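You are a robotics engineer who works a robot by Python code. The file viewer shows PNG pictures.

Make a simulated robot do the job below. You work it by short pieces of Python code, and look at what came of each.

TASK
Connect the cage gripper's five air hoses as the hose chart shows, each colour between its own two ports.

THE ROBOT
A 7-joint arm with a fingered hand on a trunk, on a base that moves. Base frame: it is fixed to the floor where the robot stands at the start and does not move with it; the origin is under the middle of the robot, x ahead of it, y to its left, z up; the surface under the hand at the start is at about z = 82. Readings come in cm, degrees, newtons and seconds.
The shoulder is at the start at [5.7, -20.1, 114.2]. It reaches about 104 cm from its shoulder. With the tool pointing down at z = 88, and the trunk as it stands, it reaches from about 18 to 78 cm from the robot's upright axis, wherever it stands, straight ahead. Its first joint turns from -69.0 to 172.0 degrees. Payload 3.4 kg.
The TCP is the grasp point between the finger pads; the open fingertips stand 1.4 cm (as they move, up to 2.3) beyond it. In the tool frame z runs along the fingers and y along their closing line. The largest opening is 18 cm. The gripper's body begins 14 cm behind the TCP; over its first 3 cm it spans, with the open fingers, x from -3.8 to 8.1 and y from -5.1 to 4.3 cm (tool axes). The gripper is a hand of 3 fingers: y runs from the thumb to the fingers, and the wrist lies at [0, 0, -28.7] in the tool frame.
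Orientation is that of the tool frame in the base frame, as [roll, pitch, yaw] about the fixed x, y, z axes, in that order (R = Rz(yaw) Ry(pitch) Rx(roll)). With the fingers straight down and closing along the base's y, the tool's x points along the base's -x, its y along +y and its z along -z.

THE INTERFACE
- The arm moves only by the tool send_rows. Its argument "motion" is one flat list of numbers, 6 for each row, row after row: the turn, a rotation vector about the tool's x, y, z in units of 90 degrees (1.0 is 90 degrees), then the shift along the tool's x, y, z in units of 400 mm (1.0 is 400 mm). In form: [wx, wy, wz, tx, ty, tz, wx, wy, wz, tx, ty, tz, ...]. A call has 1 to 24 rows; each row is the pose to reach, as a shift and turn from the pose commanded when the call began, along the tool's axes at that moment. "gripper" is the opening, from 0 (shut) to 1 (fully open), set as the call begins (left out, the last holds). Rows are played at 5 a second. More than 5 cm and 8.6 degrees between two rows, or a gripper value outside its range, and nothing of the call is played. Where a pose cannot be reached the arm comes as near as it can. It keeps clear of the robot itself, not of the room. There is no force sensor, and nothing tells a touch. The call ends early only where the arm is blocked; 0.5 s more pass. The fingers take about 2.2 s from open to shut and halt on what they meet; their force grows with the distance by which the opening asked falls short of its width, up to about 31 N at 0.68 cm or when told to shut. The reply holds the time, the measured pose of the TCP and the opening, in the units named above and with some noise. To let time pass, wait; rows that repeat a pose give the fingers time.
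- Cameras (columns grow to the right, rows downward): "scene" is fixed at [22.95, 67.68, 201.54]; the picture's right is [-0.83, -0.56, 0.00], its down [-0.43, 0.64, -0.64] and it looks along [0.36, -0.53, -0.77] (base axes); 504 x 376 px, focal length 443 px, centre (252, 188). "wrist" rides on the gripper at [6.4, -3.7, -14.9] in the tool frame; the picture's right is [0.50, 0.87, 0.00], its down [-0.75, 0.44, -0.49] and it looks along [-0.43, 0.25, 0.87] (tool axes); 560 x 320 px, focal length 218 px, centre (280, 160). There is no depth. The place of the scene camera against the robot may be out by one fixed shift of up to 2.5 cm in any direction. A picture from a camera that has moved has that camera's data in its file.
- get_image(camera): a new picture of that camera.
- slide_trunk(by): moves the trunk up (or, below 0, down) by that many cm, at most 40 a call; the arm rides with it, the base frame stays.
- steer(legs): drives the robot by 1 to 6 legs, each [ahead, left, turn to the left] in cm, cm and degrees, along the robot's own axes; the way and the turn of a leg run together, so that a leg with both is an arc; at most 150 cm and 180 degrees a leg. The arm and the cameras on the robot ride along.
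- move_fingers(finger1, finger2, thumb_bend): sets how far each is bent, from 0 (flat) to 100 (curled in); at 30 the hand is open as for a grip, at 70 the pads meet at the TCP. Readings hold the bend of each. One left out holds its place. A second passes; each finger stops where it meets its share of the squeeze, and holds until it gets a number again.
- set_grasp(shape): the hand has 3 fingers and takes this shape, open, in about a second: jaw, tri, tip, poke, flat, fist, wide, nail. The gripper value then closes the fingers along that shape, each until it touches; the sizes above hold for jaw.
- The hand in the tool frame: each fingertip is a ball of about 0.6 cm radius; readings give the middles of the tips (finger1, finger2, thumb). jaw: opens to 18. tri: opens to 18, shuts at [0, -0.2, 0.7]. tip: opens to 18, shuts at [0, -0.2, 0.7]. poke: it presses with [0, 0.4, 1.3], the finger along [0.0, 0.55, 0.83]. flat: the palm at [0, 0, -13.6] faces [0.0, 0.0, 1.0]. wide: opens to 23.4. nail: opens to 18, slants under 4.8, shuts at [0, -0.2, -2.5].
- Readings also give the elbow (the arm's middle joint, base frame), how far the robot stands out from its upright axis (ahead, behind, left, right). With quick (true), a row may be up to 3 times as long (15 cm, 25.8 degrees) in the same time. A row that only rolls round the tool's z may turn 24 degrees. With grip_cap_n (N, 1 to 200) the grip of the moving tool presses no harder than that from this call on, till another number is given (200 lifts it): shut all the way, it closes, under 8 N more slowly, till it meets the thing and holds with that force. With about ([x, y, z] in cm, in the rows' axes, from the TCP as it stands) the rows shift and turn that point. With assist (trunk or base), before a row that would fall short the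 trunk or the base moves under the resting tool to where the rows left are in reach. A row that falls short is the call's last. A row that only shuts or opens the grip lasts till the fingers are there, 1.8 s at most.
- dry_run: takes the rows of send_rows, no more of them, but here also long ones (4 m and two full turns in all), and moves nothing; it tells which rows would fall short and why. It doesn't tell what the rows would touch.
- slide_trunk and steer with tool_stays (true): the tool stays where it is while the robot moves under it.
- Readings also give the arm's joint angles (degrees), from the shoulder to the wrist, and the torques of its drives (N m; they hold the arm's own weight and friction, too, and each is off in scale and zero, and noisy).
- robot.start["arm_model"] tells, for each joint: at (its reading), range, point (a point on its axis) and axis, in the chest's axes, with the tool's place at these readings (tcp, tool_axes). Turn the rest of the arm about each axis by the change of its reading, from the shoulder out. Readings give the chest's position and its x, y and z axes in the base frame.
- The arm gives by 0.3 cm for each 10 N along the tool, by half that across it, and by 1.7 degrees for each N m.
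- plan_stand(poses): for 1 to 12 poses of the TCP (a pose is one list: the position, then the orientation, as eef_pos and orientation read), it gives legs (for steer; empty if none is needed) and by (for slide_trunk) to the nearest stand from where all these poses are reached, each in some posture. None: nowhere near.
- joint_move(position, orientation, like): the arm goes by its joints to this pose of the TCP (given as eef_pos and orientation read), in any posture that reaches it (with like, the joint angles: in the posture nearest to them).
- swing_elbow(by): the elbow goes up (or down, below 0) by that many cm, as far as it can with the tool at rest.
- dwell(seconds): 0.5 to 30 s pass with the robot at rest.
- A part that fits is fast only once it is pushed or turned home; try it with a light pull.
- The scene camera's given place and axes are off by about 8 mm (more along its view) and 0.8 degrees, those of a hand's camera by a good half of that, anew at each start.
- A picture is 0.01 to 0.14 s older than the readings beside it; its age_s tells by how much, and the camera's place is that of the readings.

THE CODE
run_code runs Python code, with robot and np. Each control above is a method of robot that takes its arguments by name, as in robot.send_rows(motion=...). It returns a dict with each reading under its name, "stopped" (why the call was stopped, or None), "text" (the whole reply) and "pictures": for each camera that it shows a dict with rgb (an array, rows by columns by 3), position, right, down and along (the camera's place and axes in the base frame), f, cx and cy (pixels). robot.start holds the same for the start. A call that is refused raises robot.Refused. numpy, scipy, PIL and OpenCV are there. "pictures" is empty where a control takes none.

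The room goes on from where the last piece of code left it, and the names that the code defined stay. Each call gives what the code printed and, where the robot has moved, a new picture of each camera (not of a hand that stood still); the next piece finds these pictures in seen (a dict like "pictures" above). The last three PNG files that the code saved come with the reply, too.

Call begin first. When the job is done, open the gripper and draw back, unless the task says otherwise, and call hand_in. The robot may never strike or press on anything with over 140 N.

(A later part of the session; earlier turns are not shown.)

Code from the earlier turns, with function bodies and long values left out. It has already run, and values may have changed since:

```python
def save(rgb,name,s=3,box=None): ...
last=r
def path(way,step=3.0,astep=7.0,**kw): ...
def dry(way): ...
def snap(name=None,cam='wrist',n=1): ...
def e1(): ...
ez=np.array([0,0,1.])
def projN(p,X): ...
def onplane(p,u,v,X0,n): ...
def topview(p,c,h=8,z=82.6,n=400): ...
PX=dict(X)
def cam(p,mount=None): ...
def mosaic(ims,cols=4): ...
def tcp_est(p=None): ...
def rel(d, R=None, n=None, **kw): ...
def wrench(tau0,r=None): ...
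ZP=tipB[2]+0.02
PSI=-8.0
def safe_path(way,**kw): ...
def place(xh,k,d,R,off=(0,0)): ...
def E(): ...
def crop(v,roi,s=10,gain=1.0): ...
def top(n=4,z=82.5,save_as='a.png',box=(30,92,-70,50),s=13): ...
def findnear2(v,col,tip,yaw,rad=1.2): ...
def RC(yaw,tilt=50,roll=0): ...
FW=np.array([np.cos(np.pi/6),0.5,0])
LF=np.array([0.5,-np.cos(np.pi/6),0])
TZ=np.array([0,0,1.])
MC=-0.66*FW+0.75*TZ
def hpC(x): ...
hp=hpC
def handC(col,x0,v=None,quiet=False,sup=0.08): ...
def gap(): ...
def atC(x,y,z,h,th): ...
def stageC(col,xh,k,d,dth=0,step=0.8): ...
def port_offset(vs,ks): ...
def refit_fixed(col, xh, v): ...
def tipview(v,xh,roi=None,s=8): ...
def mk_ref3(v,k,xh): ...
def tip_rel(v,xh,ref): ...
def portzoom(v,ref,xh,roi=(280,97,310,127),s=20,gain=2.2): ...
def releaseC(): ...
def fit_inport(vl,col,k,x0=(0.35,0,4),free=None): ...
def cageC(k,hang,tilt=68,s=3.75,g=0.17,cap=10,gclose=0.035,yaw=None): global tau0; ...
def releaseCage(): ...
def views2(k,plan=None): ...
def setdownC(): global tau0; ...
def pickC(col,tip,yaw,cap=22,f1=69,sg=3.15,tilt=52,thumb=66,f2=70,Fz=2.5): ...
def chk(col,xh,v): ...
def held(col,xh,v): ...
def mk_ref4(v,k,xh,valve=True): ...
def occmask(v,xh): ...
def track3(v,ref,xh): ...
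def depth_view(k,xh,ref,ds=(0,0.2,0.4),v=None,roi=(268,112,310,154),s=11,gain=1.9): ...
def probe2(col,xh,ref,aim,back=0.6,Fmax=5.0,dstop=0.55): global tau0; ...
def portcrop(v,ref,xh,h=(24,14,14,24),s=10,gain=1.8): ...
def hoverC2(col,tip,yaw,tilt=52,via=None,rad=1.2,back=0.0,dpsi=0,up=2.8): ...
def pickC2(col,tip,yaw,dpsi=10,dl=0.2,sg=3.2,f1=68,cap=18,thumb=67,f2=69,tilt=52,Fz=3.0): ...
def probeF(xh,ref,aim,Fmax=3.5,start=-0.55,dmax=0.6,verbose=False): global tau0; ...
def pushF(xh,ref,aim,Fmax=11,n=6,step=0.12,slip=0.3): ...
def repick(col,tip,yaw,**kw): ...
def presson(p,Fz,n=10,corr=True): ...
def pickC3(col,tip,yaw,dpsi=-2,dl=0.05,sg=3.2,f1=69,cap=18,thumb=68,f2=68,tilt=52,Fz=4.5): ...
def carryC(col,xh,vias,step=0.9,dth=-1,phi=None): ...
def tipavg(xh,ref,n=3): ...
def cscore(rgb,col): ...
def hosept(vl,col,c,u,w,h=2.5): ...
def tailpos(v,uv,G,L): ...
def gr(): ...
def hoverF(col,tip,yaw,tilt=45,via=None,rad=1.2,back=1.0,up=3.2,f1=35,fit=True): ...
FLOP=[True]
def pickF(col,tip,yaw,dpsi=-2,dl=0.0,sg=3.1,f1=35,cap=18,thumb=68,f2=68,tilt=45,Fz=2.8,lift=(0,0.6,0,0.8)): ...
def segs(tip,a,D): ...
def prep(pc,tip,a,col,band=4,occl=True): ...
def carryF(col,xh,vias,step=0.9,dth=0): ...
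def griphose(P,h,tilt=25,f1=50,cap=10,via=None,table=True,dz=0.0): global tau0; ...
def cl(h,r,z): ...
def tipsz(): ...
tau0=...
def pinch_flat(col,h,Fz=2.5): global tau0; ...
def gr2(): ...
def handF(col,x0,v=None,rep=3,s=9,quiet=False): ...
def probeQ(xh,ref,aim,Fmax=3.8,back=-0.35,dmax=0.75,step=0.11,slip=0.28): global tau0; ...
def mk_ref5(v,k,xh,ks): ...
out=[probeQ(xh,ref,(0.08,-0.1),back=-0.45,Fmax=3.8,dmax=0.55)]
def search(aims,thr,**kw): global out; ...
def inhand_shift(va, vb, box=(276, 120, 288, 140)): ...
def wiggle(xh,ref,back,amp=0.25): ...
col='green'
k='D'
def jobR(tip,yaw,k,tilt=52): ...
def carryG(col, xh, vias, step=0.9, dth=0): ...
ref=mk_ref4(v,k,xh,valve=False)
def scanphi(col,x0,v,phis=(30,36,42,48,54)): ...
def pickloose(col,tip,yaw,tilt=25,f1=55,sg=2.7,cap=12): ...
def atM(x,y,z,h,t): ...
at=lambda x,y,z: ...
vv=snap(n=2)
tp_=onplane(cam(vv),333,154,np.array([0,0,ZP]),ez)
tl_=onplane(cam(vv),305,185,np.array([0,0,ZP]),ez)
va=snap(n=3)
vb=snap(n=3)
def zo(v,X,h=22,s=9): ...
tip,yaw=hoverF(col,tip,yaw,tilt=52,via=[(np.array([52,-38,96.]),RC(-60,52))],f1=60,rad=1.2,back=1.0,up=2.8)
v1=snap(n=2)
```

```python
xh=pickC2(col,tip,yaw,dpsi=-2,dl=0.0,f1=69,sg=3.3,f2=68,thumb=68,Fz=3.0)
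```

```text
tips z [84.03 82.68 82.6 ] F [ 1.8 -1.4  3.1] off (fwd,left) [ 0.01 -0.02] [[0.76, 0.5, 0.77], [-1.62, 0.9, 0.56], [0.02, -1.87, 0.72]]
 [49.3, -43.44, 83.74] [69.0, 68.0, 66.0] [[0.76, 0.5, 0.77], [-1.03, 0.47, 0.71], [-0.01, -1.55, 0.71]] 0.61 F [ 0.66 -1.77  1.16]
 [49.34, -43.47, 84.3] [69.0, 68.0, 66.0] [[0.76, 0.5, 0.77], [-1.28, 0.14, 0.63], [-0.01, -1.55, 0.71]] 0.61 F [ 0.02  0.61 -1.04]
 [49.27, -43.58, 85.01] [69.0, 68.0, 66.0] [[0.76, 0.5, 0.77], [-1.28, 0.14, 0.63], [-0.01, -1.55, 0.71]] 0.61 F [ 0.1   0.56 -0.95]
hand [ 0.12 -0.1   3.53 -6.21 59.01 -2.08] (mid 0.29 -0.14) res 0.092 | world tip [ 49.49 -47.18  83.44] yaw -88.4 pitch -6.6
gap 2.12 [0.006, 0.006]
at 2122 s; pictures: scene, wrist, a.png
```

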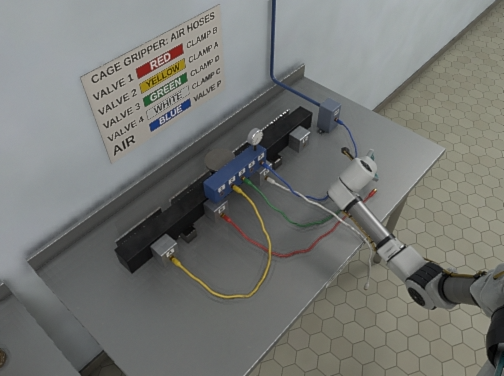

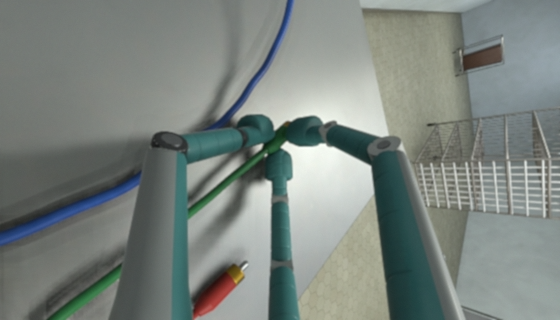

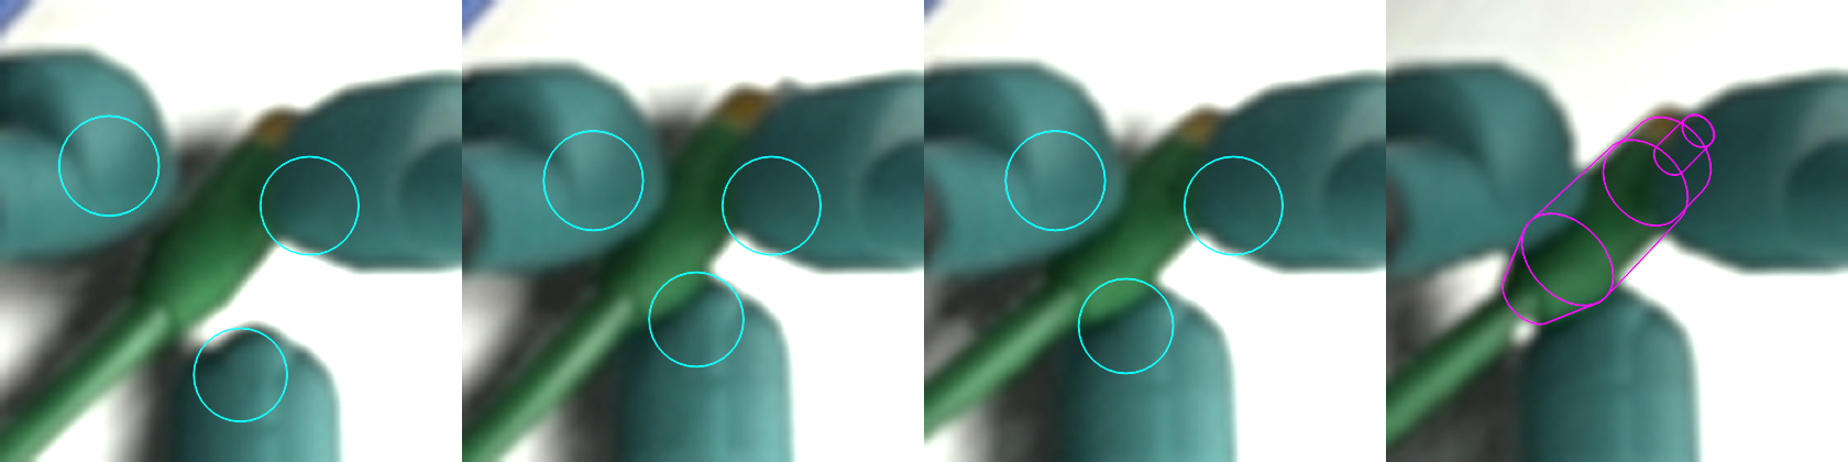

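```python
import inspect
xh[4]=52.5
xh=carryG(col,xh,[(51,-44,86.5,-80),(56,-43.5,88,-65),(61,-41,88,-42),(63,-37.5,87.6,-20),(64.3,-36,87.5,-8)])
```

```text
(51, -44, 86.5, -80) [-1.28  0.14  0.63 -0.01 -1.55  0.71] gap 2.12 [  0.09  -0.1    3.5   -5.24  52.5  -12.8 ] free phi 56.2 held 0.84
(56, -43.5, 88, -65) [-1.28  0.14  0.63 -0.01 -1.55  0.71] gap 2.12 [  0.1   -0.1    3.52  -5.59  52.5  -11.66] free phi 54.3 held 0.90
(61, -41, 88, -42) [-1.28  0.14  0.63 -0.01 -1.55  0.71] gap 2.12 [ 0.14 -0.1   3.47 -6.95 52.5  -8.71] free phi 50.1 held 0.86
(63, -37.5, 87.6, -20) [-1.28  0.14  0.63 -0.01 -1.55  0.71] gap 2.12 [ 0.17 -0.1   3.47 -8.3  52.5  -7.33] free phi 52.2 held 0.82
(64.3, -36, 87.5, -8) [-1.28  0.14  0.63 -0.01 -1.55  0.71] gap 2.12 [ 0.17 -0.1   3.46 -9.14 52.5  -9.87] free phi 51.8 held 0.80
at 2131 s; pictures: scene, wrist, a.png
```

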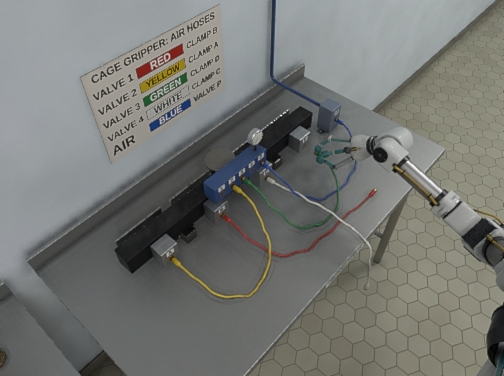

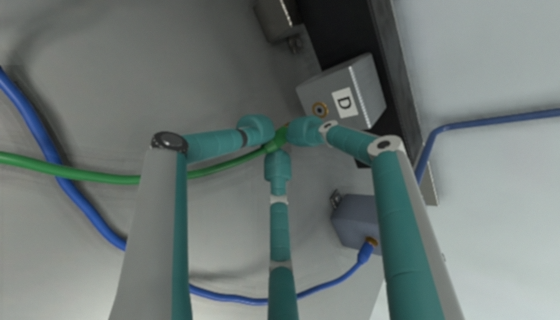

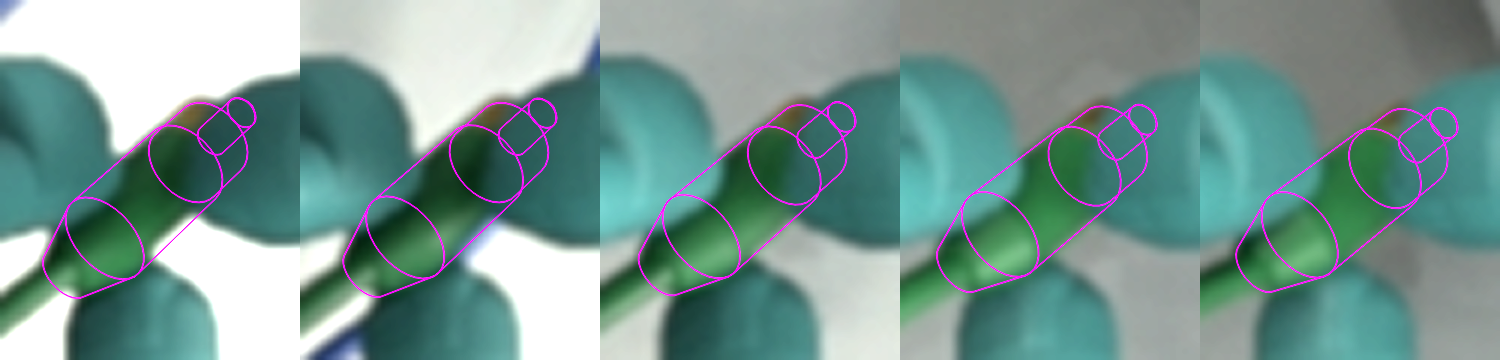

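```python
R=RC(PSI-xh[3],xh[4]-1);p,R=place(xh,k,3.0,R);print(p,dry([(p,R)]))
path([(p,R)],step=0.6,astep=3.0);v=snap(n=5)
x3,_,_=handF(col,xh,rep=2,v=v,quiet=True);x2=refit_fixed(col,np.r_[xh[:5],x3[5]],v);print(x3,x2,last['fingertips'],gap())
xh=x2;chk(col,xh,v)
ref=mk_ref4(v,k,xh,valve=False)
save(mosaic([tipview(v,xh,(255,85,335,165),s=6),portcrop(v,ref,xh)],2),'a.png',1)
print(last['joint angles'] if 'joint angles' in last else last.keys())
```

```text
[ 64.74 -36.19  88.79] every row is in reach
fingertips at the last pose, as now bent (base frame): [[65.9, -36.2, 89.0], [64.7, -37.0, 87.5], [64.8, -34.9, 87.7]]
[ 0.18 -0.11  3.45 -9.55 52.07 -9.19] [  0.17  -0.1    3.48  -9.39  52.5  -10.25] [[0.76, 0.5, 0.77], [-1.28, 0.14, 0.63], [-0.01, -1.55, 0.71]] 2.115514121909849
port offset [0. 0. 0.] px nan []
Traceback (most recent call last):
  File "code304", line 5, in <module>
    ref=mk_ref4(v,k,xh,valve=False)
  File "code183", line 4, in mk_ref4
    T,sd,o=port_offset([v],ks);print('port offset',E()@T,'px %.2f'%sd,o);assert k in o
                                                                                ^^^^^^
AssertionError
at 2131 s; pictures: scene, wrist
```

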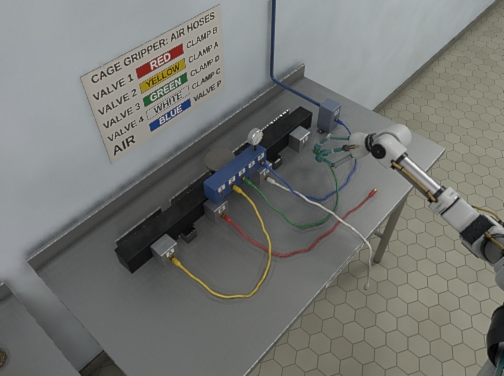

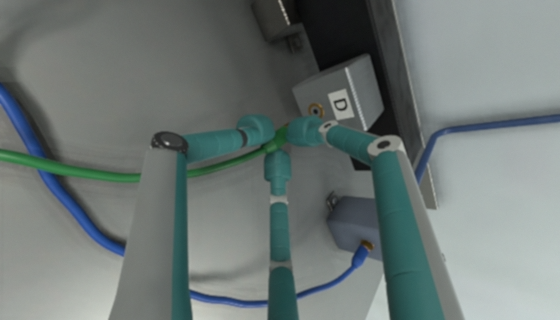

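```python
p,R=place(xh,k,4.4,R,off=(0,0.2));path([(p,R)],step=0.6,astep=3.0);v=snap(n=5);chk(col,xh,v)
ref=mk_ref4(v,k,xh,valve=False)
save(mosaic([tipview(v,xh,(265,75,345,155),s=6),portcrop(v,ref,xh)],2),'a.png',1)
print(ref['T'],len(ref['P']))
```

```text
port offset [-0.12 -0.06 -0.15] px 0.00 ['D']
[-0.13 -0.04 -0.15] 3878
at 2132 s; pictures: scene, wrist, a.png
```

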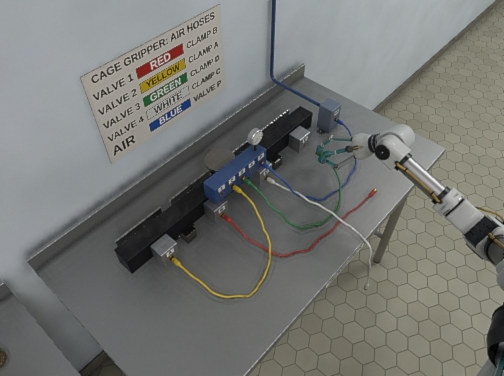

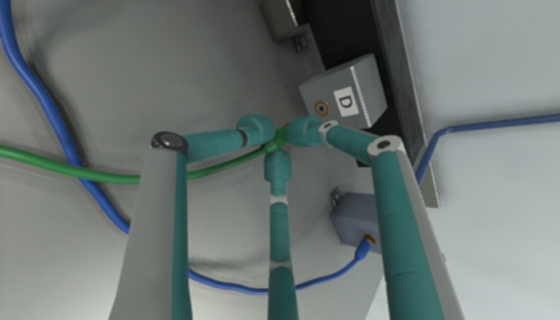

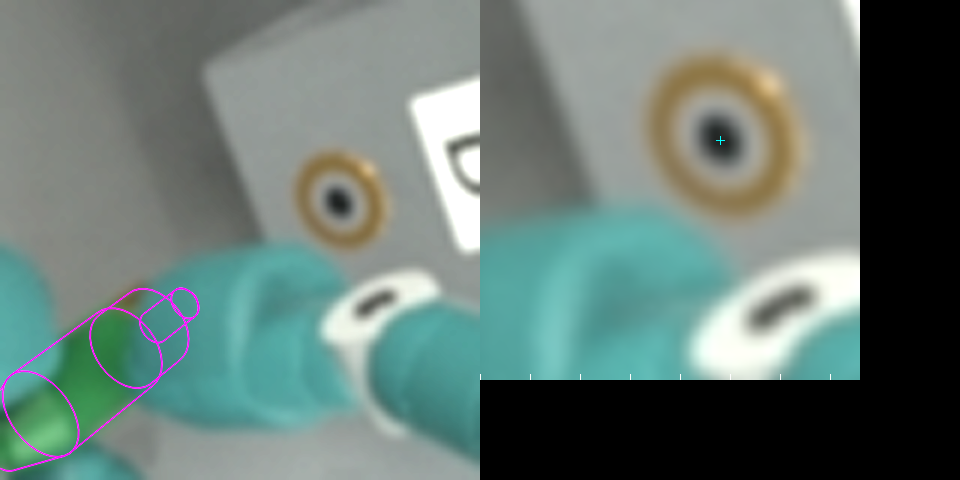

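```python
for i in range(3):
    d,v=tipavg(xh,ref,2);print(d)
    rel(E().T@np.r_[np.clip(-1.2-d[0],0,1.3),0.9*(np.array([0.05,-0.1])-d[1:])],step=0.5)
v=snap(n=5);x3,_,_=handF(col,xh,rep=2,v=v,quiet=True);x2=refit_fixed(col,np.r_[xh[:5],x3[5]],v);print(x3,x2,last['fingertips'],gap());xh=x2
search([(0.05,-0.1)],0.27,Fmax=5.2,slip=0.35)
```

```text
[-4.43  0.23  0.04]
[-3.09  0.05 -0.22]
[-1.96  0.03  0.05]
[ 0.15 -0.15  3.52 -9.59 52.95 -9.78] [ 0.17 -0.1   3.47 -9.54 52.5  -9.87] [[0.76, 0.5, 0.77], [-1.37, 0.17, 0.72], [-0.01, -1.55, 0.71]] 2.1927380144467783
aim [ 0.05 -0.1 ] end [ 0.09 -0.21] D4 0.40 | -0.25:-0.0 -0.13:1.9 0.05:-0.3 0.16:3.4 0.19:0.1 0.32:4.3 0.45:6.0 | [ 0.76  0.5  -1.49  0.1  -0.01 -1.55]
at 2141 s; pictures: scene, wrist, a.png
```

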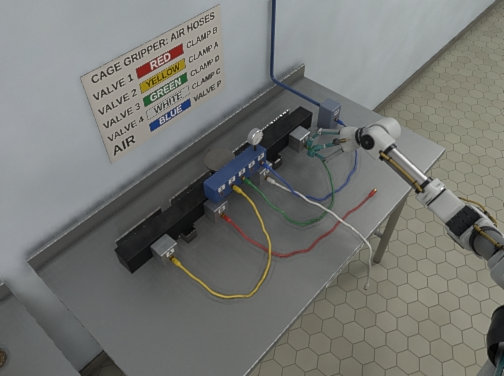

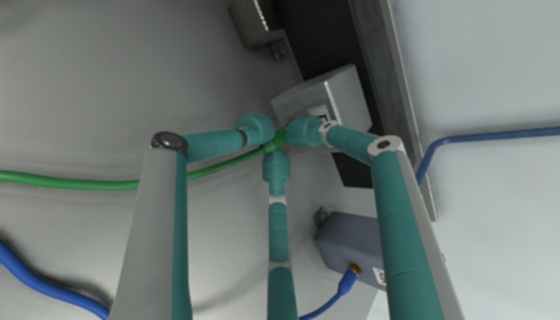

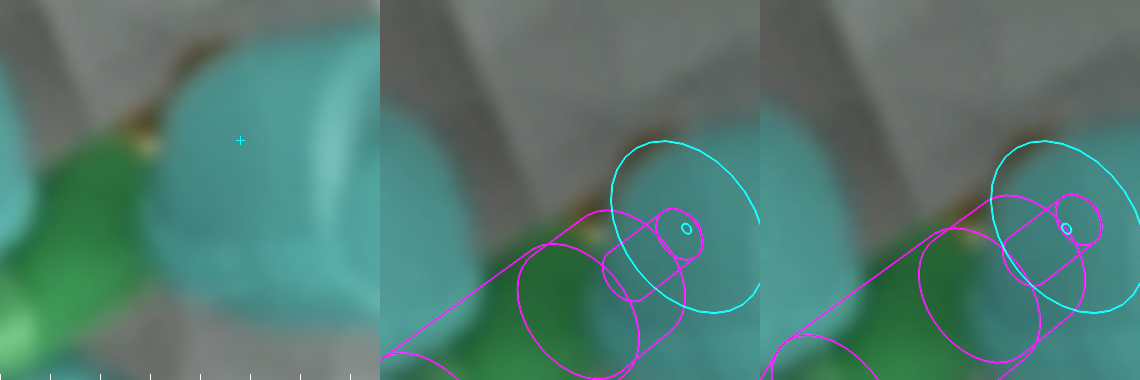

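```python
v=snap(n=6);x3,_,_=handF(col,xh,rep=2,v=v,quiet=True);x2=refit_fixed(col,np.r_[xh[:5],x3[5]],v);print(x3,x2,last['fingertips'],gap())
print(tip_rel(v,xh,ref)[0],tip_rel(v,x2,ref)[0],tip_rel(v,x3,ref)[0],E()@wrench(tau0))
save(mosaic(depth_view(k,x2,ref,ds=(0,0.2,0.4),v=v,roi=(262,105,303,150),s=9,gain=1.8),4),'a.png',1.0)
```

```text
[  0.18  -0.23   3.42 -12.28  54.57  -6.  ] [  0.21  -0.1    3.29 -12.    52.5   -6.12] [[0.76, 0.5, 0.77], [-1.49, 0.1, 0.72], [-0.01, -1.55, 0.71]] 2.2165288177689004
[ 0.46  0.08 -0.21] [ 0.26 -0.02 -0.21] [ 0.38 -0.07 -0.46] [-6.04  0.91  1.01]
at 2141 s; pictures: a.png
```

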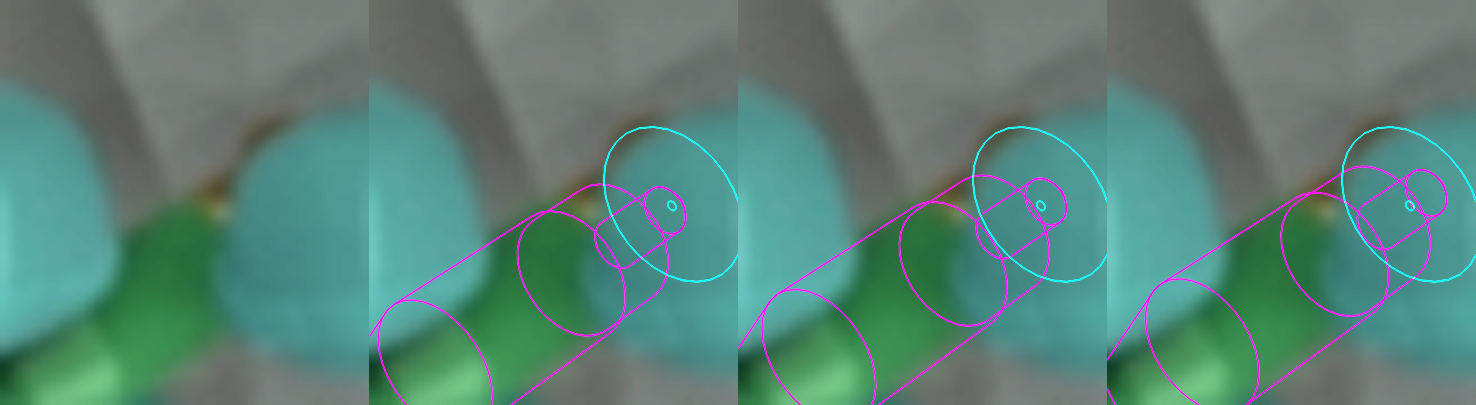

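```python
xh=x2
wiggle(xh,ref,0.3,0.2)
```

```text
unloaded [-0.12  0.04 -0.12] [ 3.   0.  -1.2] [-1.49, 0.1, 0.72]
hand moved [ 0.03  0.05 -0.05] plug shift in hand px [ 0.04 -0.1 ] F [ 1.4 -0.5 -0.4] [-1.49, 0.1, 0.72]
hand moved [-0.   -0.25 -0.08] plug shift in hand px [-0.02  0.14] F [ 0.8  0.3 -0.9] [-1.49, 0.1, 0.72]
hand moved [ 0.04 -0.02  0.05] plug shift in hand px [ 0.01 -0.02] F [-2.3  0.2  0.6] [-1.49, 0.1, 0.72]
at 2145 s; pictures: scene, wrist, a.png
```

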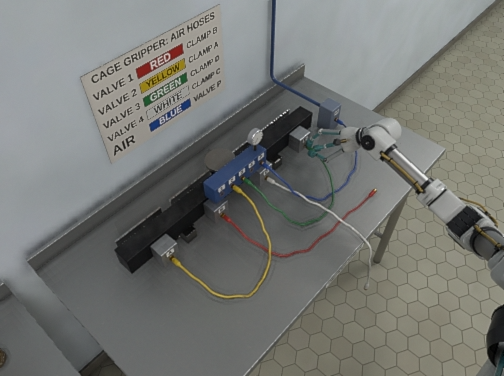

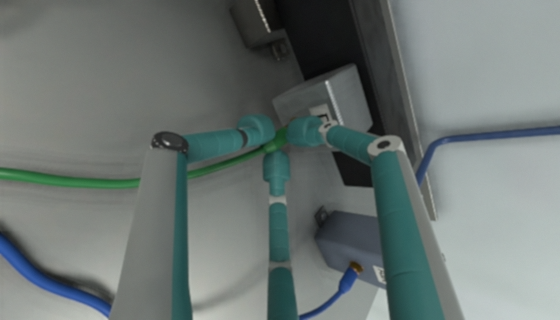

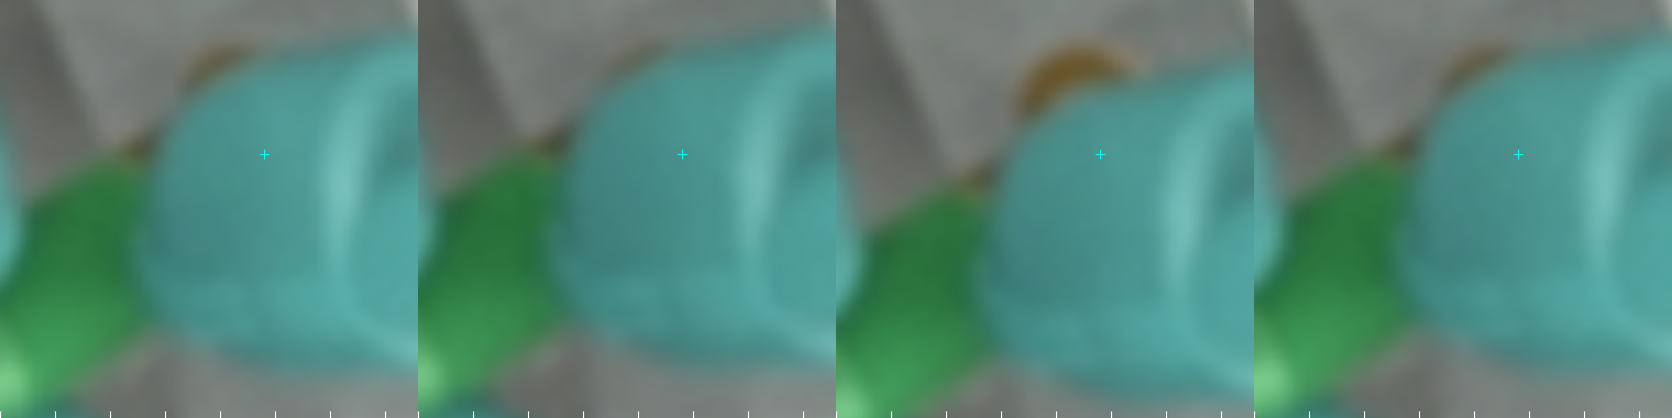

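```python
rel(-0.7*e1(),step=0.3)
v=snap(n=6);x3,_,_=handF(col,xh,rep=2,v=v,quiet=True);x2=refit_fixed(col,np.r_[xh[:5],x3[5]],v);print(x3,x2,last['fingertips'],gap());xh=x2
d,w,q=tip_rel(v,xh,ref);print(d,w)
```

```text
[  0.17  -0.22   3.41 -11.02  41.89  -2.22] [  0.2   -0.1    3.37 -12.92  52.5   -4.13] [[0.76, 0.5, 0.77], [-1.49, 0.1, 0.72], [-0.01, -1.55, 0.71]] 2.2165288177689004
[-0.66  0.03 -0.  ] [ 1.   -0.06 -0.02]
at 2146 s; pictures: scene, wrist
```

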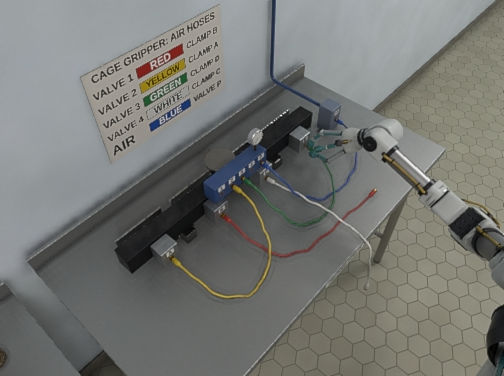

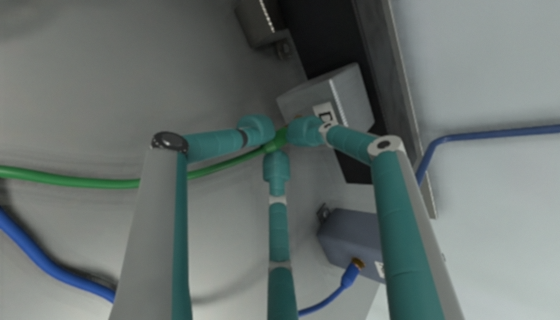

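```python
rel(-2.8*e1(),step=0.5)
v=snap(n=8);x3,_,_=handF(col,xh,rep=2,v=v,quiet=True);print(x3,last['fingertips'])
fits=scanphi(col,np.r_[xh[:5],x3[5]],v,phis=(40,44,48,52,56,60))
save(mosaic([tipview(v,f,(255,110,300,165),s=6) for f in fits],6),'a.png',1)
```

```text
[  0.17  -0.24   3.44 -12.62  46.07  -0.96] [[0.76, 0.5, 0.77], [-1.49, 0.1, 0.72], [-0.01, -1.55, 0.71]]
[  0.17  -0.16   3.4  -10.42  40.    -5.31] res 0.0672
[  0.16  -0.18   3.45 -11.12  44.    -6.46] res 0.0666
[  0.15  -0.19   3.47 -11.59  48.    -7.36] res 0.0659
[  0.14  -0.21   3.55 -12.26  52.    -7.43] res 0.0656
[  0.15  -0.22   3.58 -13.46  56.    -5.64] res 0.0661
[  0.13  -0.23   3.65 -13.55  60.    -7.06] res 0.0674
at 2148 s; pictures: scene, wrist, a.png
```

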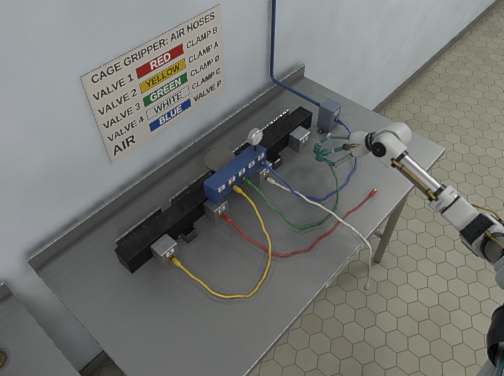

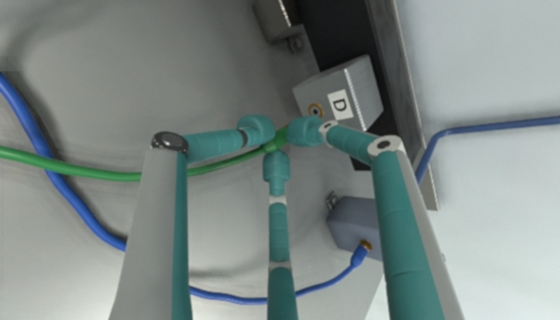

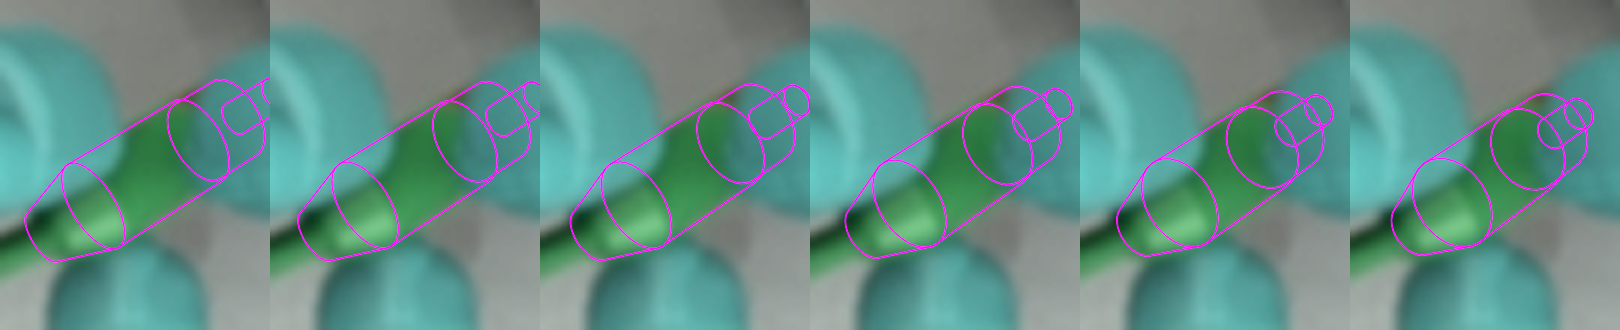

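```python
xh=refit_fixed(col,np.r_[0.17,-0.1,3.42,-12.2,52,-7],v);print(xh)
d,w,q=tip_rel(v,xh,ref);print(d,w)
t,a=hp(xh);p0,R0=np.array(last['eef_pos']),None
R=RC(PSI-xh[3],xh[4]-0.5);p,R=place(xh,k,2.5,R,off=(0,-0.45));path([(p,R)],step=0.5,astep=2.0)
v=snap(n=5);print(tip_rel(v,xh,ref)[:2],last['fingertips'])
```

```text
[  0.19  -0.1    3.41 -12.9   52.    -4.71]
[-3.38 -0.09  0.07] [ 1.   -0.06 -0.02]
(array([-2.43,  0.08, -0.73]), array([ 1.  , -0.  , -0.01])) [[0.76, 0.5, 0.77], [-1.49, 0.1, 0.72], [-0.01, -1.55, 0.71]]
at 2149 s; pictures: scene, wrist
```

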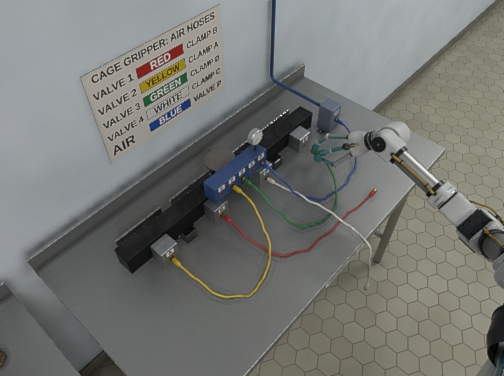

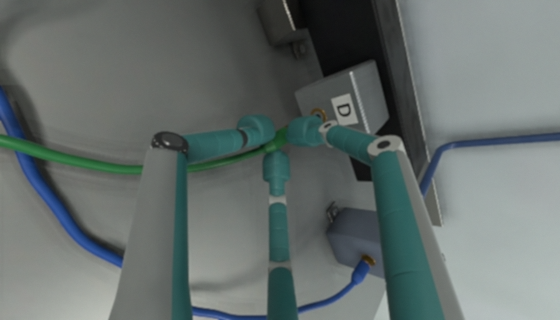

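```python
def probeS(xh,ref,aim,Fmax=5.2,back=-0.4,dmax=0.6,step=0.1,slip=0.2,shmax=0.8):
    global tau0
    aim=np.array(aim,float)
    d,v=tipavg(xh,ref,2)
    if d[0]>back: rel(E().T@np.r_[back-d[0]-0.15,0,0],step=0.35)
    for i in range(8):
        d,v=tipavg(xh,ref,2);e=aim-d[1:]
        if np.abs(e).max()<0.06 and d[0]>back-0.25: break
        rel(E().T@np.r_[np.clip(back-0.1-d[0],0,0.8),0.9*e],step=0.4)
    log=[];taus=[];t0=np.array(last['fingertips']);va=snap(n=5)
    for i in range(14):
        e=aim-d[1:];c=np.clip(0.6*e,-0.08,0.08);c[np.abs(e)<0.04]=0
        if d[0]>0.0: c*=0.7
        rel(E().T@np.r_[step,c]);d,v=tipavg(xh,ref,3);vb=snap(n=4)
        if d[0]<-0.08 or not taus: taus.append(last['joint torques']);tau0=np.mean(taus[-2:],0)
        F=E()@wrench(tau0);sh=inhand_shift(va,vb);log.append(np.r_[d,F])
        print(d,'F',F.round(1),'shift',sh.round(2),np.array(last['fingertips'])[1:].ravel())
        if (F[0]<-Fmax and d[0]>-0.1) or F[0]<-8 or d[0]>dmax or np.abs(np.array(last['fingertips'])-t0).max()>slip or np.abs(sh).max()>shmax: break
    save(mosaic([portcrop(vb,ref,xh)]+depth_view(k,xh,ref,ds=(0,0.3),v=vb,roi=(265,105,303,143),s=10,gain=1.6)[1:],4),'a.png',1.0)
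    return d,vb
r=probeS(xh,ref,(0.05,-0.36),dmax=0.5)
```

```text
[-0.41  0.06 -0.27] F [0. 0. 0.] shift [-0.  0.] [-1.49  0.1   0.72 -0.01 -1.55  0.71]
[-0.26  0.08 -0.27] F [-3.3  0.5  1.2] shift [-0.06 -0.03] [-1.49  0.1   0.72 -0.01 -1.55  0.71]
[-0.02  0.09 -0.41] F [-1.   0.4  0.7] shift [-0.02 -0.02] [-1.49  0.1   0.72 -0.01 -1.55  0.71]
[-0.05  0.08 -0.4 ] F [-3.7  0.1  1.3] shift [-0.07  0.02] [-1.49  0.1   0.72 -0.01 -1.55  0.71]
[ 0.19  0.12 -0.44] F [-3.7  0.3  1.2] shift [-0.  0.] [-1.58  0.05  0.7  -0.01 -1.55  0.71]
[ 0.26  0.07 -0.4 ] F [-3.3  0.4  0.5] shift [-0.12  0.44] [-1.58  0.05  0.7  -0.01 -1.55  0.71]
[ 0.27  0.06 -0.36] F [-5.6  0.2  1.2] shift [-0.18  0.38] [-1.58  0.05  0.7  -0.01 -1.55  0.71]
at 2158 s; pictures: scene, wrist, a.png
```

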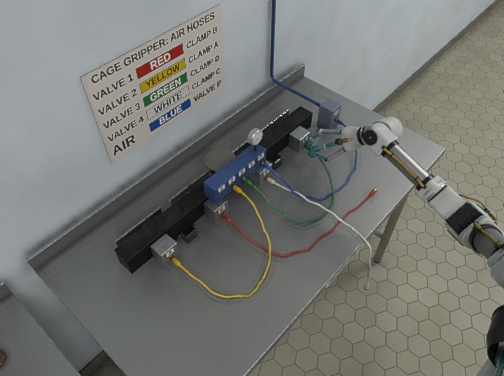

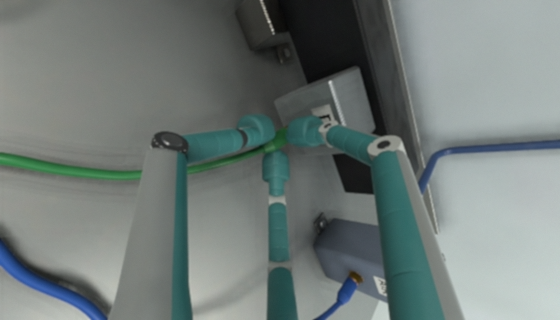

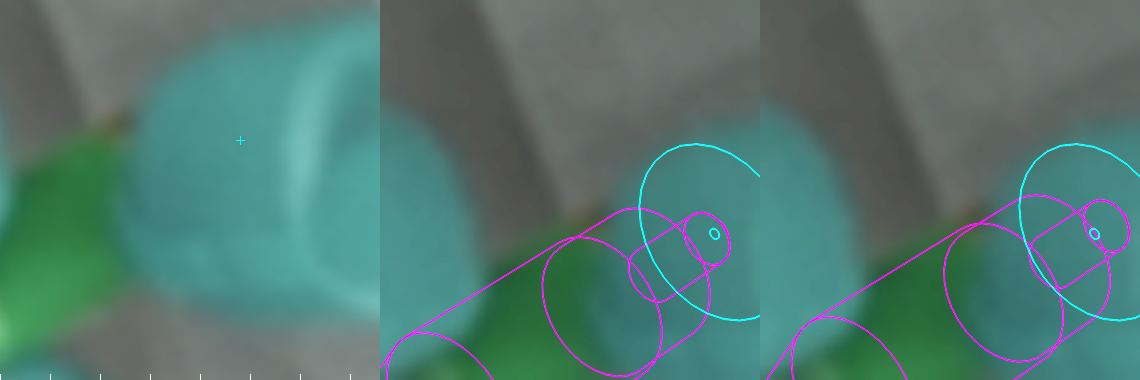

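```python
def onface(v,x,ref,d0=0.05):
    d,w,q=tip_rel(v,x,ref);pe,Re=tcp_est(v);tipw=pe+Re@hp(x)[0];ray=E()@(tipw-cam(v)['position']);ray/=ray[0]
    return d,(d-(d[0]-d0)*ray)[1:],ray,w
for name,vv,x0 in (('p1',out[0][2],np.r_[0.2,-0.1,3.3,-12,52.5,-6]),('p2',r[1],np.r_[0.2,-0.1,3.3,-14,52.5,-6])):
    for ph in (48,52,56):
        x0[4]=ph;x=refit_fixed(col,x0,vv);x=refit_fixed(col,x,vv);print(name,x,*onface(vv,x,ref))
```

```text
p1 [  0.22  -0.1    3.23 -11.43  48.    -5.31] [0.21 0.03 0.04] [0.08 0.19] [ 1.   -0.33 -0.95] [ 1.   -0.04  0.05]
p1 [  0.22  -0.1    3.3  -12.39  52.    -4.03] [ 0.27 -0.03 -0.18] [0.04 0.03] [ 1.   -0.34 -0.96] [ 1.   -0.05 -0.02]
p1 [  0.21  -0.1    3.33 -12.67  56.    -5.44] [ 0.29 -0.06 -0.41] [ 0.02 -0.18] [ 1.   -0.34 -0.97] [ 0.99 -0.06 -0.09]
p2 [  0.21  -0.1    3.31 -14.27  48.    -5.84] [ 0.16  0.   -0.13] [ 0.03 -0.03] [ 1.   -0.27 -0.91] [ 1.   -0.03  0.06]
p2 [  0.21  -0.1    3.34 -15.02  52.    -5.17] [ 0.19 -0.04 -0.35] [-0.   -0.23] [ 1.   -0.27 -0.93] [ 1.   -0.04 -0.01]
p2 [  0.19  -0.1    3.4  -14.83  56.    -8.88] [ 0.24 -0.05 -0.58] [ 0.   -0.41] [ 1.   -0.27 -0.94] [ 1.   -0.04 -0.08]
at 2158 s; pictures: none, as the robot has not moved
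```

```python
rel(-2.2*e1()+0.15*ez,step=0.4)
v=snap(n=8);x3,_,_=handF(col,xh,rep=2,v=v,quiet=True);x2=refit_fixed(col,np.r_[xh[:5],x3[5]],v);x2=refit_fixed(col,x2,v);print(x3,x2,last['fingertips'],gap());xh=x2
d,w,q=tip_rel(v,xh,ref);print(d,w)
R=RC(PSI-xh[3]+1,xh[4]-0.5);p,R=place(xh,k,2.0,R,off=(0,0.1));path([(p,R)],step=0.5,astep=2.0)
v=snap(n=8);x2=refit_fixed(col,xh,v);print(x2,tip_rel(v,x2,ref)[:2],last['fingertips']);xh=x2
r=probeS(xh,ref,(0.08,-0.1),dmax=0.5,Fmax=6,slip=0.13)
x=refit_fixed(col,xh,r[1]);x=refit_fixed(col,x,r[1]);print(x,*onface(r[1],x,ref))
```

```text
[  0.18  -0.22   3.35 -14.24  42.72   1.29] [  0.2   -0.1    3.35 -14.88  52.    -3.97] [[0.76, 0.5, 0.77], [-1.58, 0.05, 0.7], [-0.01, -1.55, 0.71]] 2.2416511771459895
[-1.87 -0.11 -0.21] [ 1.   -0.04 -0.01]
[  0.22  -0.1    3.32 -16.13  52.    -1.72] (array([-2.09,  0.09, -0.07]), array([ 1.  , -0.  , -0.01])) [[0.76, 0.5, 0.77], [-1.58, 0.05, 0.7], [-0.01, -1.55, 0.71]]
[-0.31  0.03 -0.12] F [0. 0. 0.] shift [-0.02  0.08] [-1.58  0.05  0.7  -0.01 -1.55  0.71]
[-0.15  0.14 -0.17] F [-0.9  0.6  0.7] shift [ 0.01 -0.03] [-1.58  0.05  0.7  -0.01 -1.55  0.71]
[-0.2   0.07 -0.1 ] F [ 1.1 -0.2 -0.7] shift [-0.03  0.03] [-1.58  0.05  0.7  -0.01 -1.55  0.71]
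[-0.12  0.02 -0.04] F [-0.4 -0.2  0.1] shift [-0.07  0.11] [-1.58  0.05  0.7  -0.01 -1.55  0.71]
[ 0.09  0.09 -0.14] F [-2.5  0.5  1.4] shift [-0.11  0.12] [-1.58  0.05  0.7  -0.01 -1.55  0.71]
[ 0.14  0.05 -0.17] F [-2.3 -0.1  1. ] shift [-0.08  0.27] [-1.58  0.05  0.7  -0.01 -1.55  0.71]
[ 0.25  0.09 -0.15] F [-3.4 -0.5  0.8] shift [-0.48  1.34] [-1.48 -0.1   0.69 -0.01 -1.55  0.71]
[  0.23  -0.1    3.23 -19.15  52.    -3.82] [ 0.15 -0.08 -0.15] [-0.05 -0.06] [ 1.   -0.24 -0.93] [ 1.   -0.05 -0.01]
at 2167 s; pictures: scene, wrist, a.png
```

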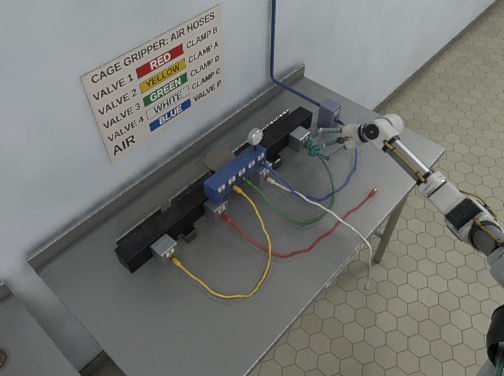

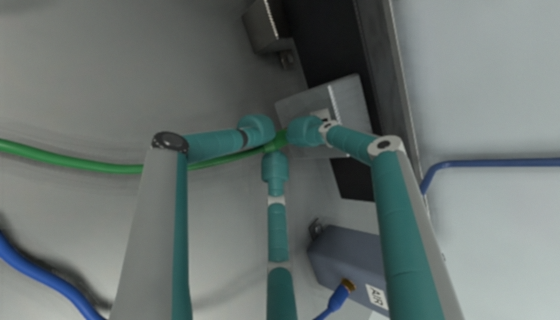

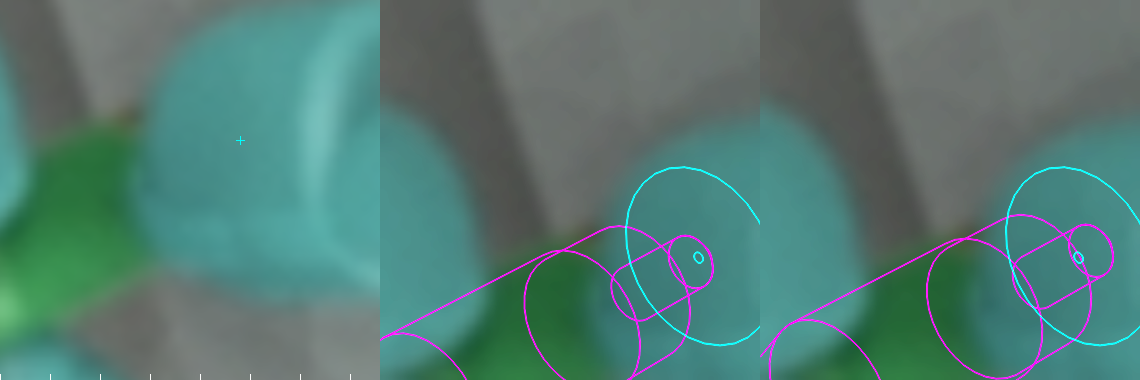

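```python
xh=x
rel(-3*e1(),step=0.4)
v=snap(n=5);xh=refit_fixed(col,xh,v);print(xh,last['fingertips'],gap(),held(col,xh,v))
print(MC,FW,LF,TZ)
save(tipview(v,xh,(245,95,315,165),s=8),'a.png',1)
```

```text
[  0.22  -0.1    3.28 -19.05  52.    -3.68] [[0.76, 0.5, 0.77], [-1.48, -0.1, 0.69], [-0.01, -1.55, 0.71]] 2.0648970918668077 0.7825798495661529
[-0.57 -0.33  0.75] [0.87 0.5  0.  ] [ 0.5  -0.87  0.  ] [0. 0. 1.]
at 2169 s; pictures: scene, wrist, a.png
```

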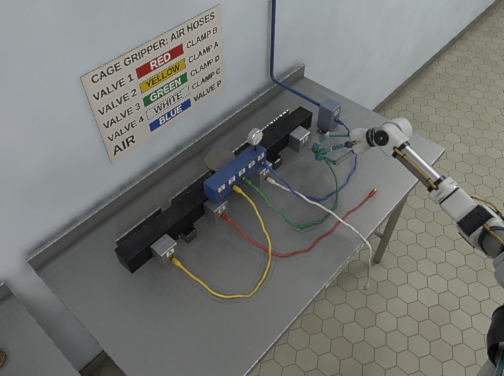

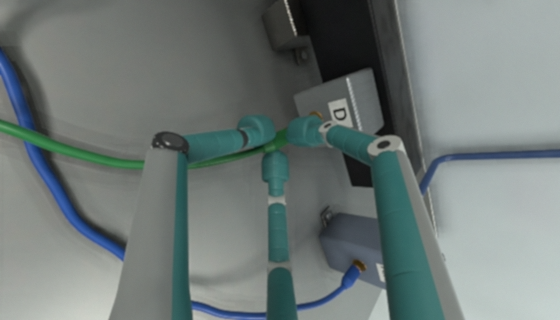

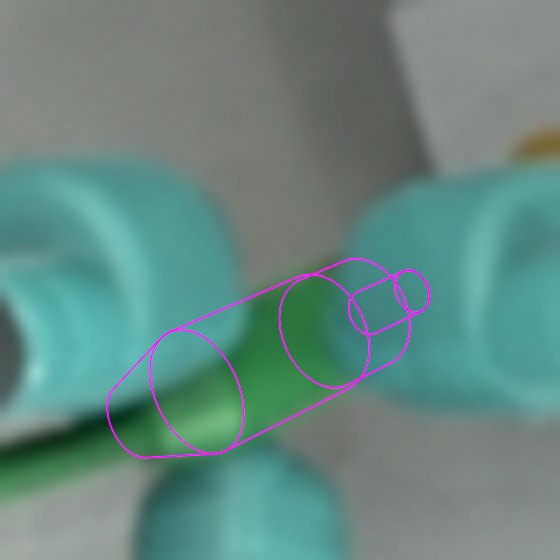

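```python
xh=carryG(col,xh,[(62.5,-37.5,87.6,-24),(60,-41,87.6,-45),(55.5,-43.5,87.6,-68),(51,-44,86.3,-82),(49.3,-43.6,84.5,-88)])
```

```text
(62.5, -37.5, 87.6, -24) [-1.48 -0.1   0.69 -0.01 -1.55  0.71] gap 2.06 [  0.24  -0.1    3.18 -19.24  52.    -1.54] free phi 48.7 held 0.79
(60, -41, 87.6, -45) [-1.48 -0.1   0.69 -0.01 -1.55  0.71] gap 2.06 [  0.25  -0.1    3.18 -19.64  52.    -7.93] free phi 66.6 held 0.77
(55.5, -43.5, 87.6, -68) [-1.48 -0.1   0.69  0.   -1.44  0.71] gap 2.00 [  0.18  -0.1    3.23 -17.28  52.    -6.39] free phi 66.4 held 0.70
(51, -44, 86.3, -82) [-1.48 -0.1   0.69  0.   -1.44  0.71] gap 2.00 [  0.26  -0.1    3.13 -19.42  52.     5.19] free phi 73.5 held 0.83
(49.3, -43.6, 84.5, -88) [-1.48 -0.1   0.69  0.   -1.44  0.71] gap 2.00 [  0.27  -0.1    3.08 -18.93  52.    12.8 ] free phi 67.3 held 0.81
at 2178 s; pictures: scene, wrist, a.png
```

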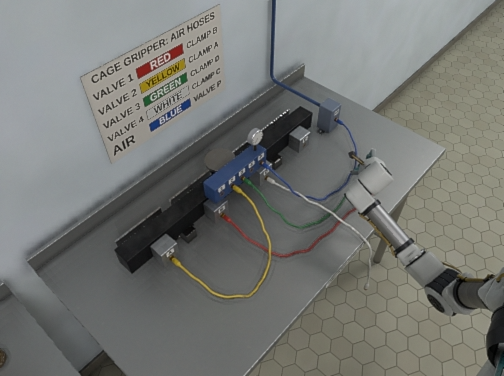

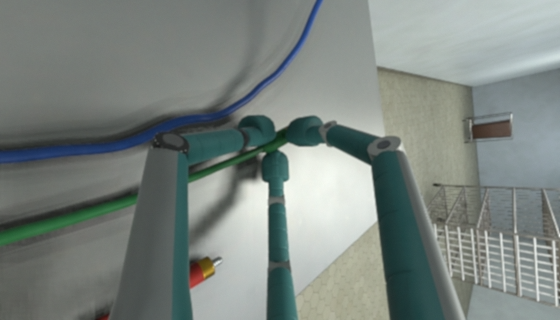

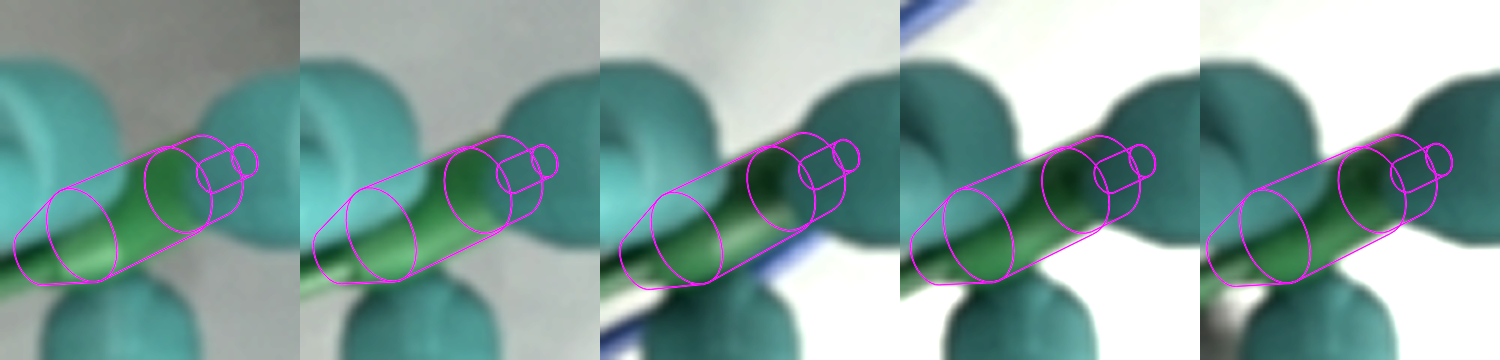

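```python
rel([-0.5,0,0],step=0.3)
pe,Re=tcp_est();t,a=hp(xh);tipg=pe+Re@t;ag=Re@a;yawg=np.degrees(np.arctan2(ag[1],ag[0]));print(tipg,yawg)
setdownC(); print(last['fingertips'])
```

```text
[ 49.18 -46.59  84.3 ] -87.53738391769308
[[1.87, 1.05, 0.69], [-1.92, 1.14, 0.67], [-0.01, -2.17, 0.71]]
at 2183 s; pictures: scene, wrist
```

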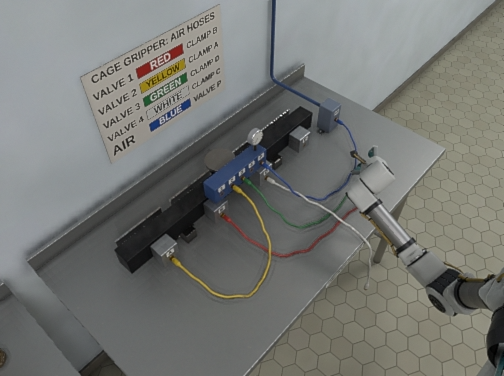

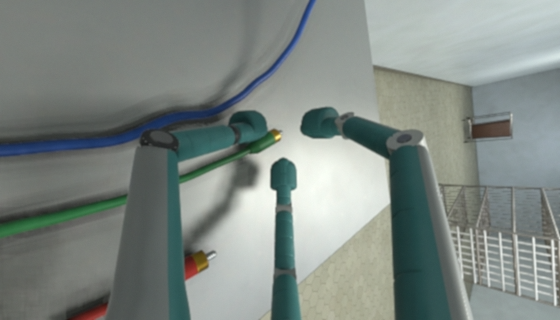

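```python
FLOP[0]=False
v=snap(n=3);tip,yaw,im=findnear2(v,col,np.r_[tipg[:2],ZP],-84,rad=2.0);print(tip,yaw)
tip,yaw=hoverF(col,tip,yaw,tilt=52,f1=60,rad=1.2,back=1.0,up=2.8);print(tip,yaw)
```

```text
plug [ 49.47 -46.81  82.69 -85.01   0.08] score 0.32 from guess [ 0.29 -0.22 -0.  ]
[ 49.47 -46.81  82.69] -85.01191016636247
plug [ 49.39 -46.82  82.69 -85.41   0.22] score 0.32 from guess [-0.08 -0.01 -0.  ]
[ 49.39 -46.82  82.69] -85.41427343943748
at 2188 s; pictures: scene, wrist, b.png
```

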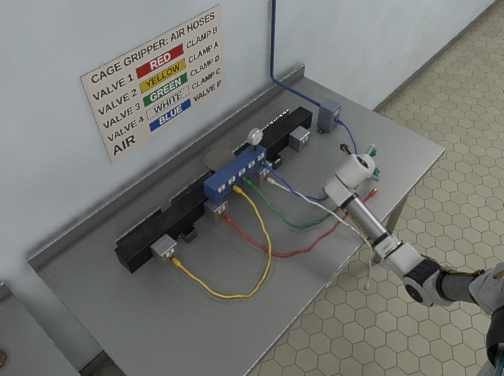

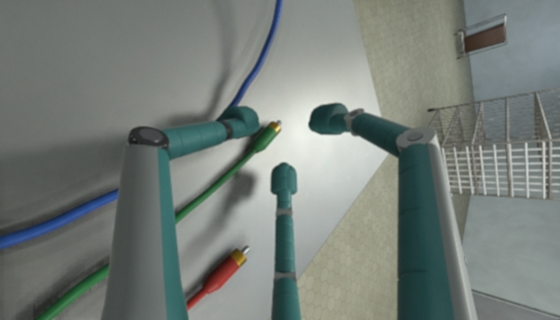

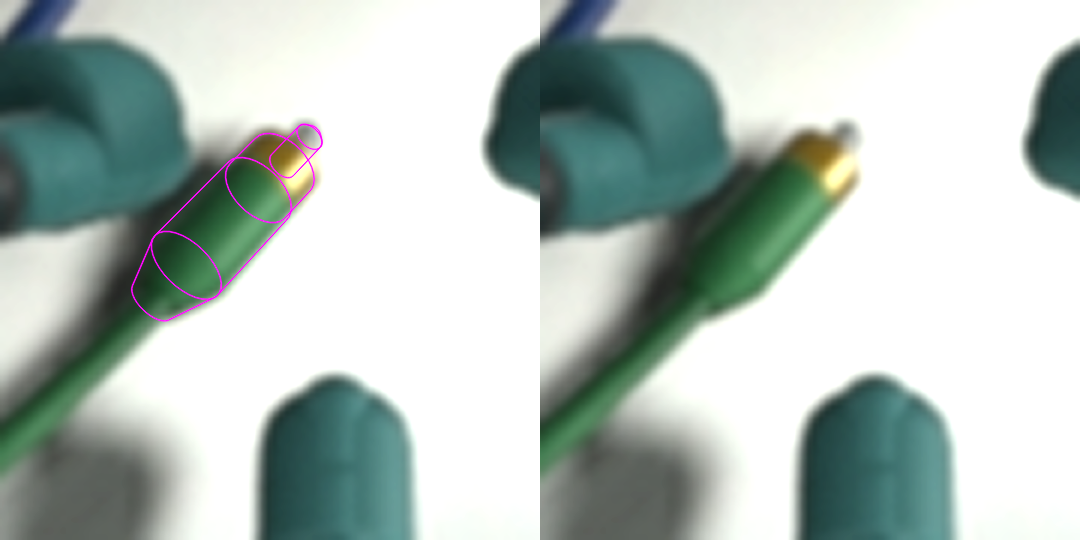

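```python
xh=pickC2(col,tip,yaw,dpsi=-3,dl=0,f1=69,sg=3.05,f2=68,thumb=68,Fz=3.0);print(xh,last['fingertips'])
```

```text
tips z [84.09 82.61 82.68] F [-0.2  0.4  3.8] off (fwd,left) [0.03 0.04] [[0.8, 0.38, 0.63], [-1.65, 0.93, 0.64], [0.03, -1.72, 0.71]]
 [49.07, -43.79, 83.76] [69.0, 68.0, 66.0] [[0.72, 0.43, 0.79], [-1.1, 0.37, 0.79], [0.08, -1.54, 0.63]] 0.56 F [-1.81 -0.29  3.03]
 [49.28, -43.72, 84.17] [69.0, 68.0, 66.0] [[0.72, 0.43, 0.79], [-1.18, 0.25, 0.84], [0.06, -1.63, 0.77]] 0.66 F [-0.58 -0.7  -0.55]
 [49.18, -43.67, 85.02] [69.0, 68.0, 66.0] [[0.72, 0.43, 0.79], [-1.18, 0.25, 0.84], [0.06, -1.63, 0.77]] 0.66 F [-0.12 -1.57 -0.26]
hand [ 0.19 -0.08  3.21  1.15 58.17 -9.12] (mid 0.32 -0.16) res 0.081 | world tip [ 49.86 -46.95  83.58] yaw -81.3 pitch -5.8
gap 2.25 [0.004, 0.008]
[ 0.19 -0.08  3.21  1.15 58.17 -9.12] [[0.72, 0.43, 0.79], [-1.18, 0.25, 0.84], [0.06, -1.63, 0.77]]
at 2202 s; pictures: scene, wrist, a.png
```

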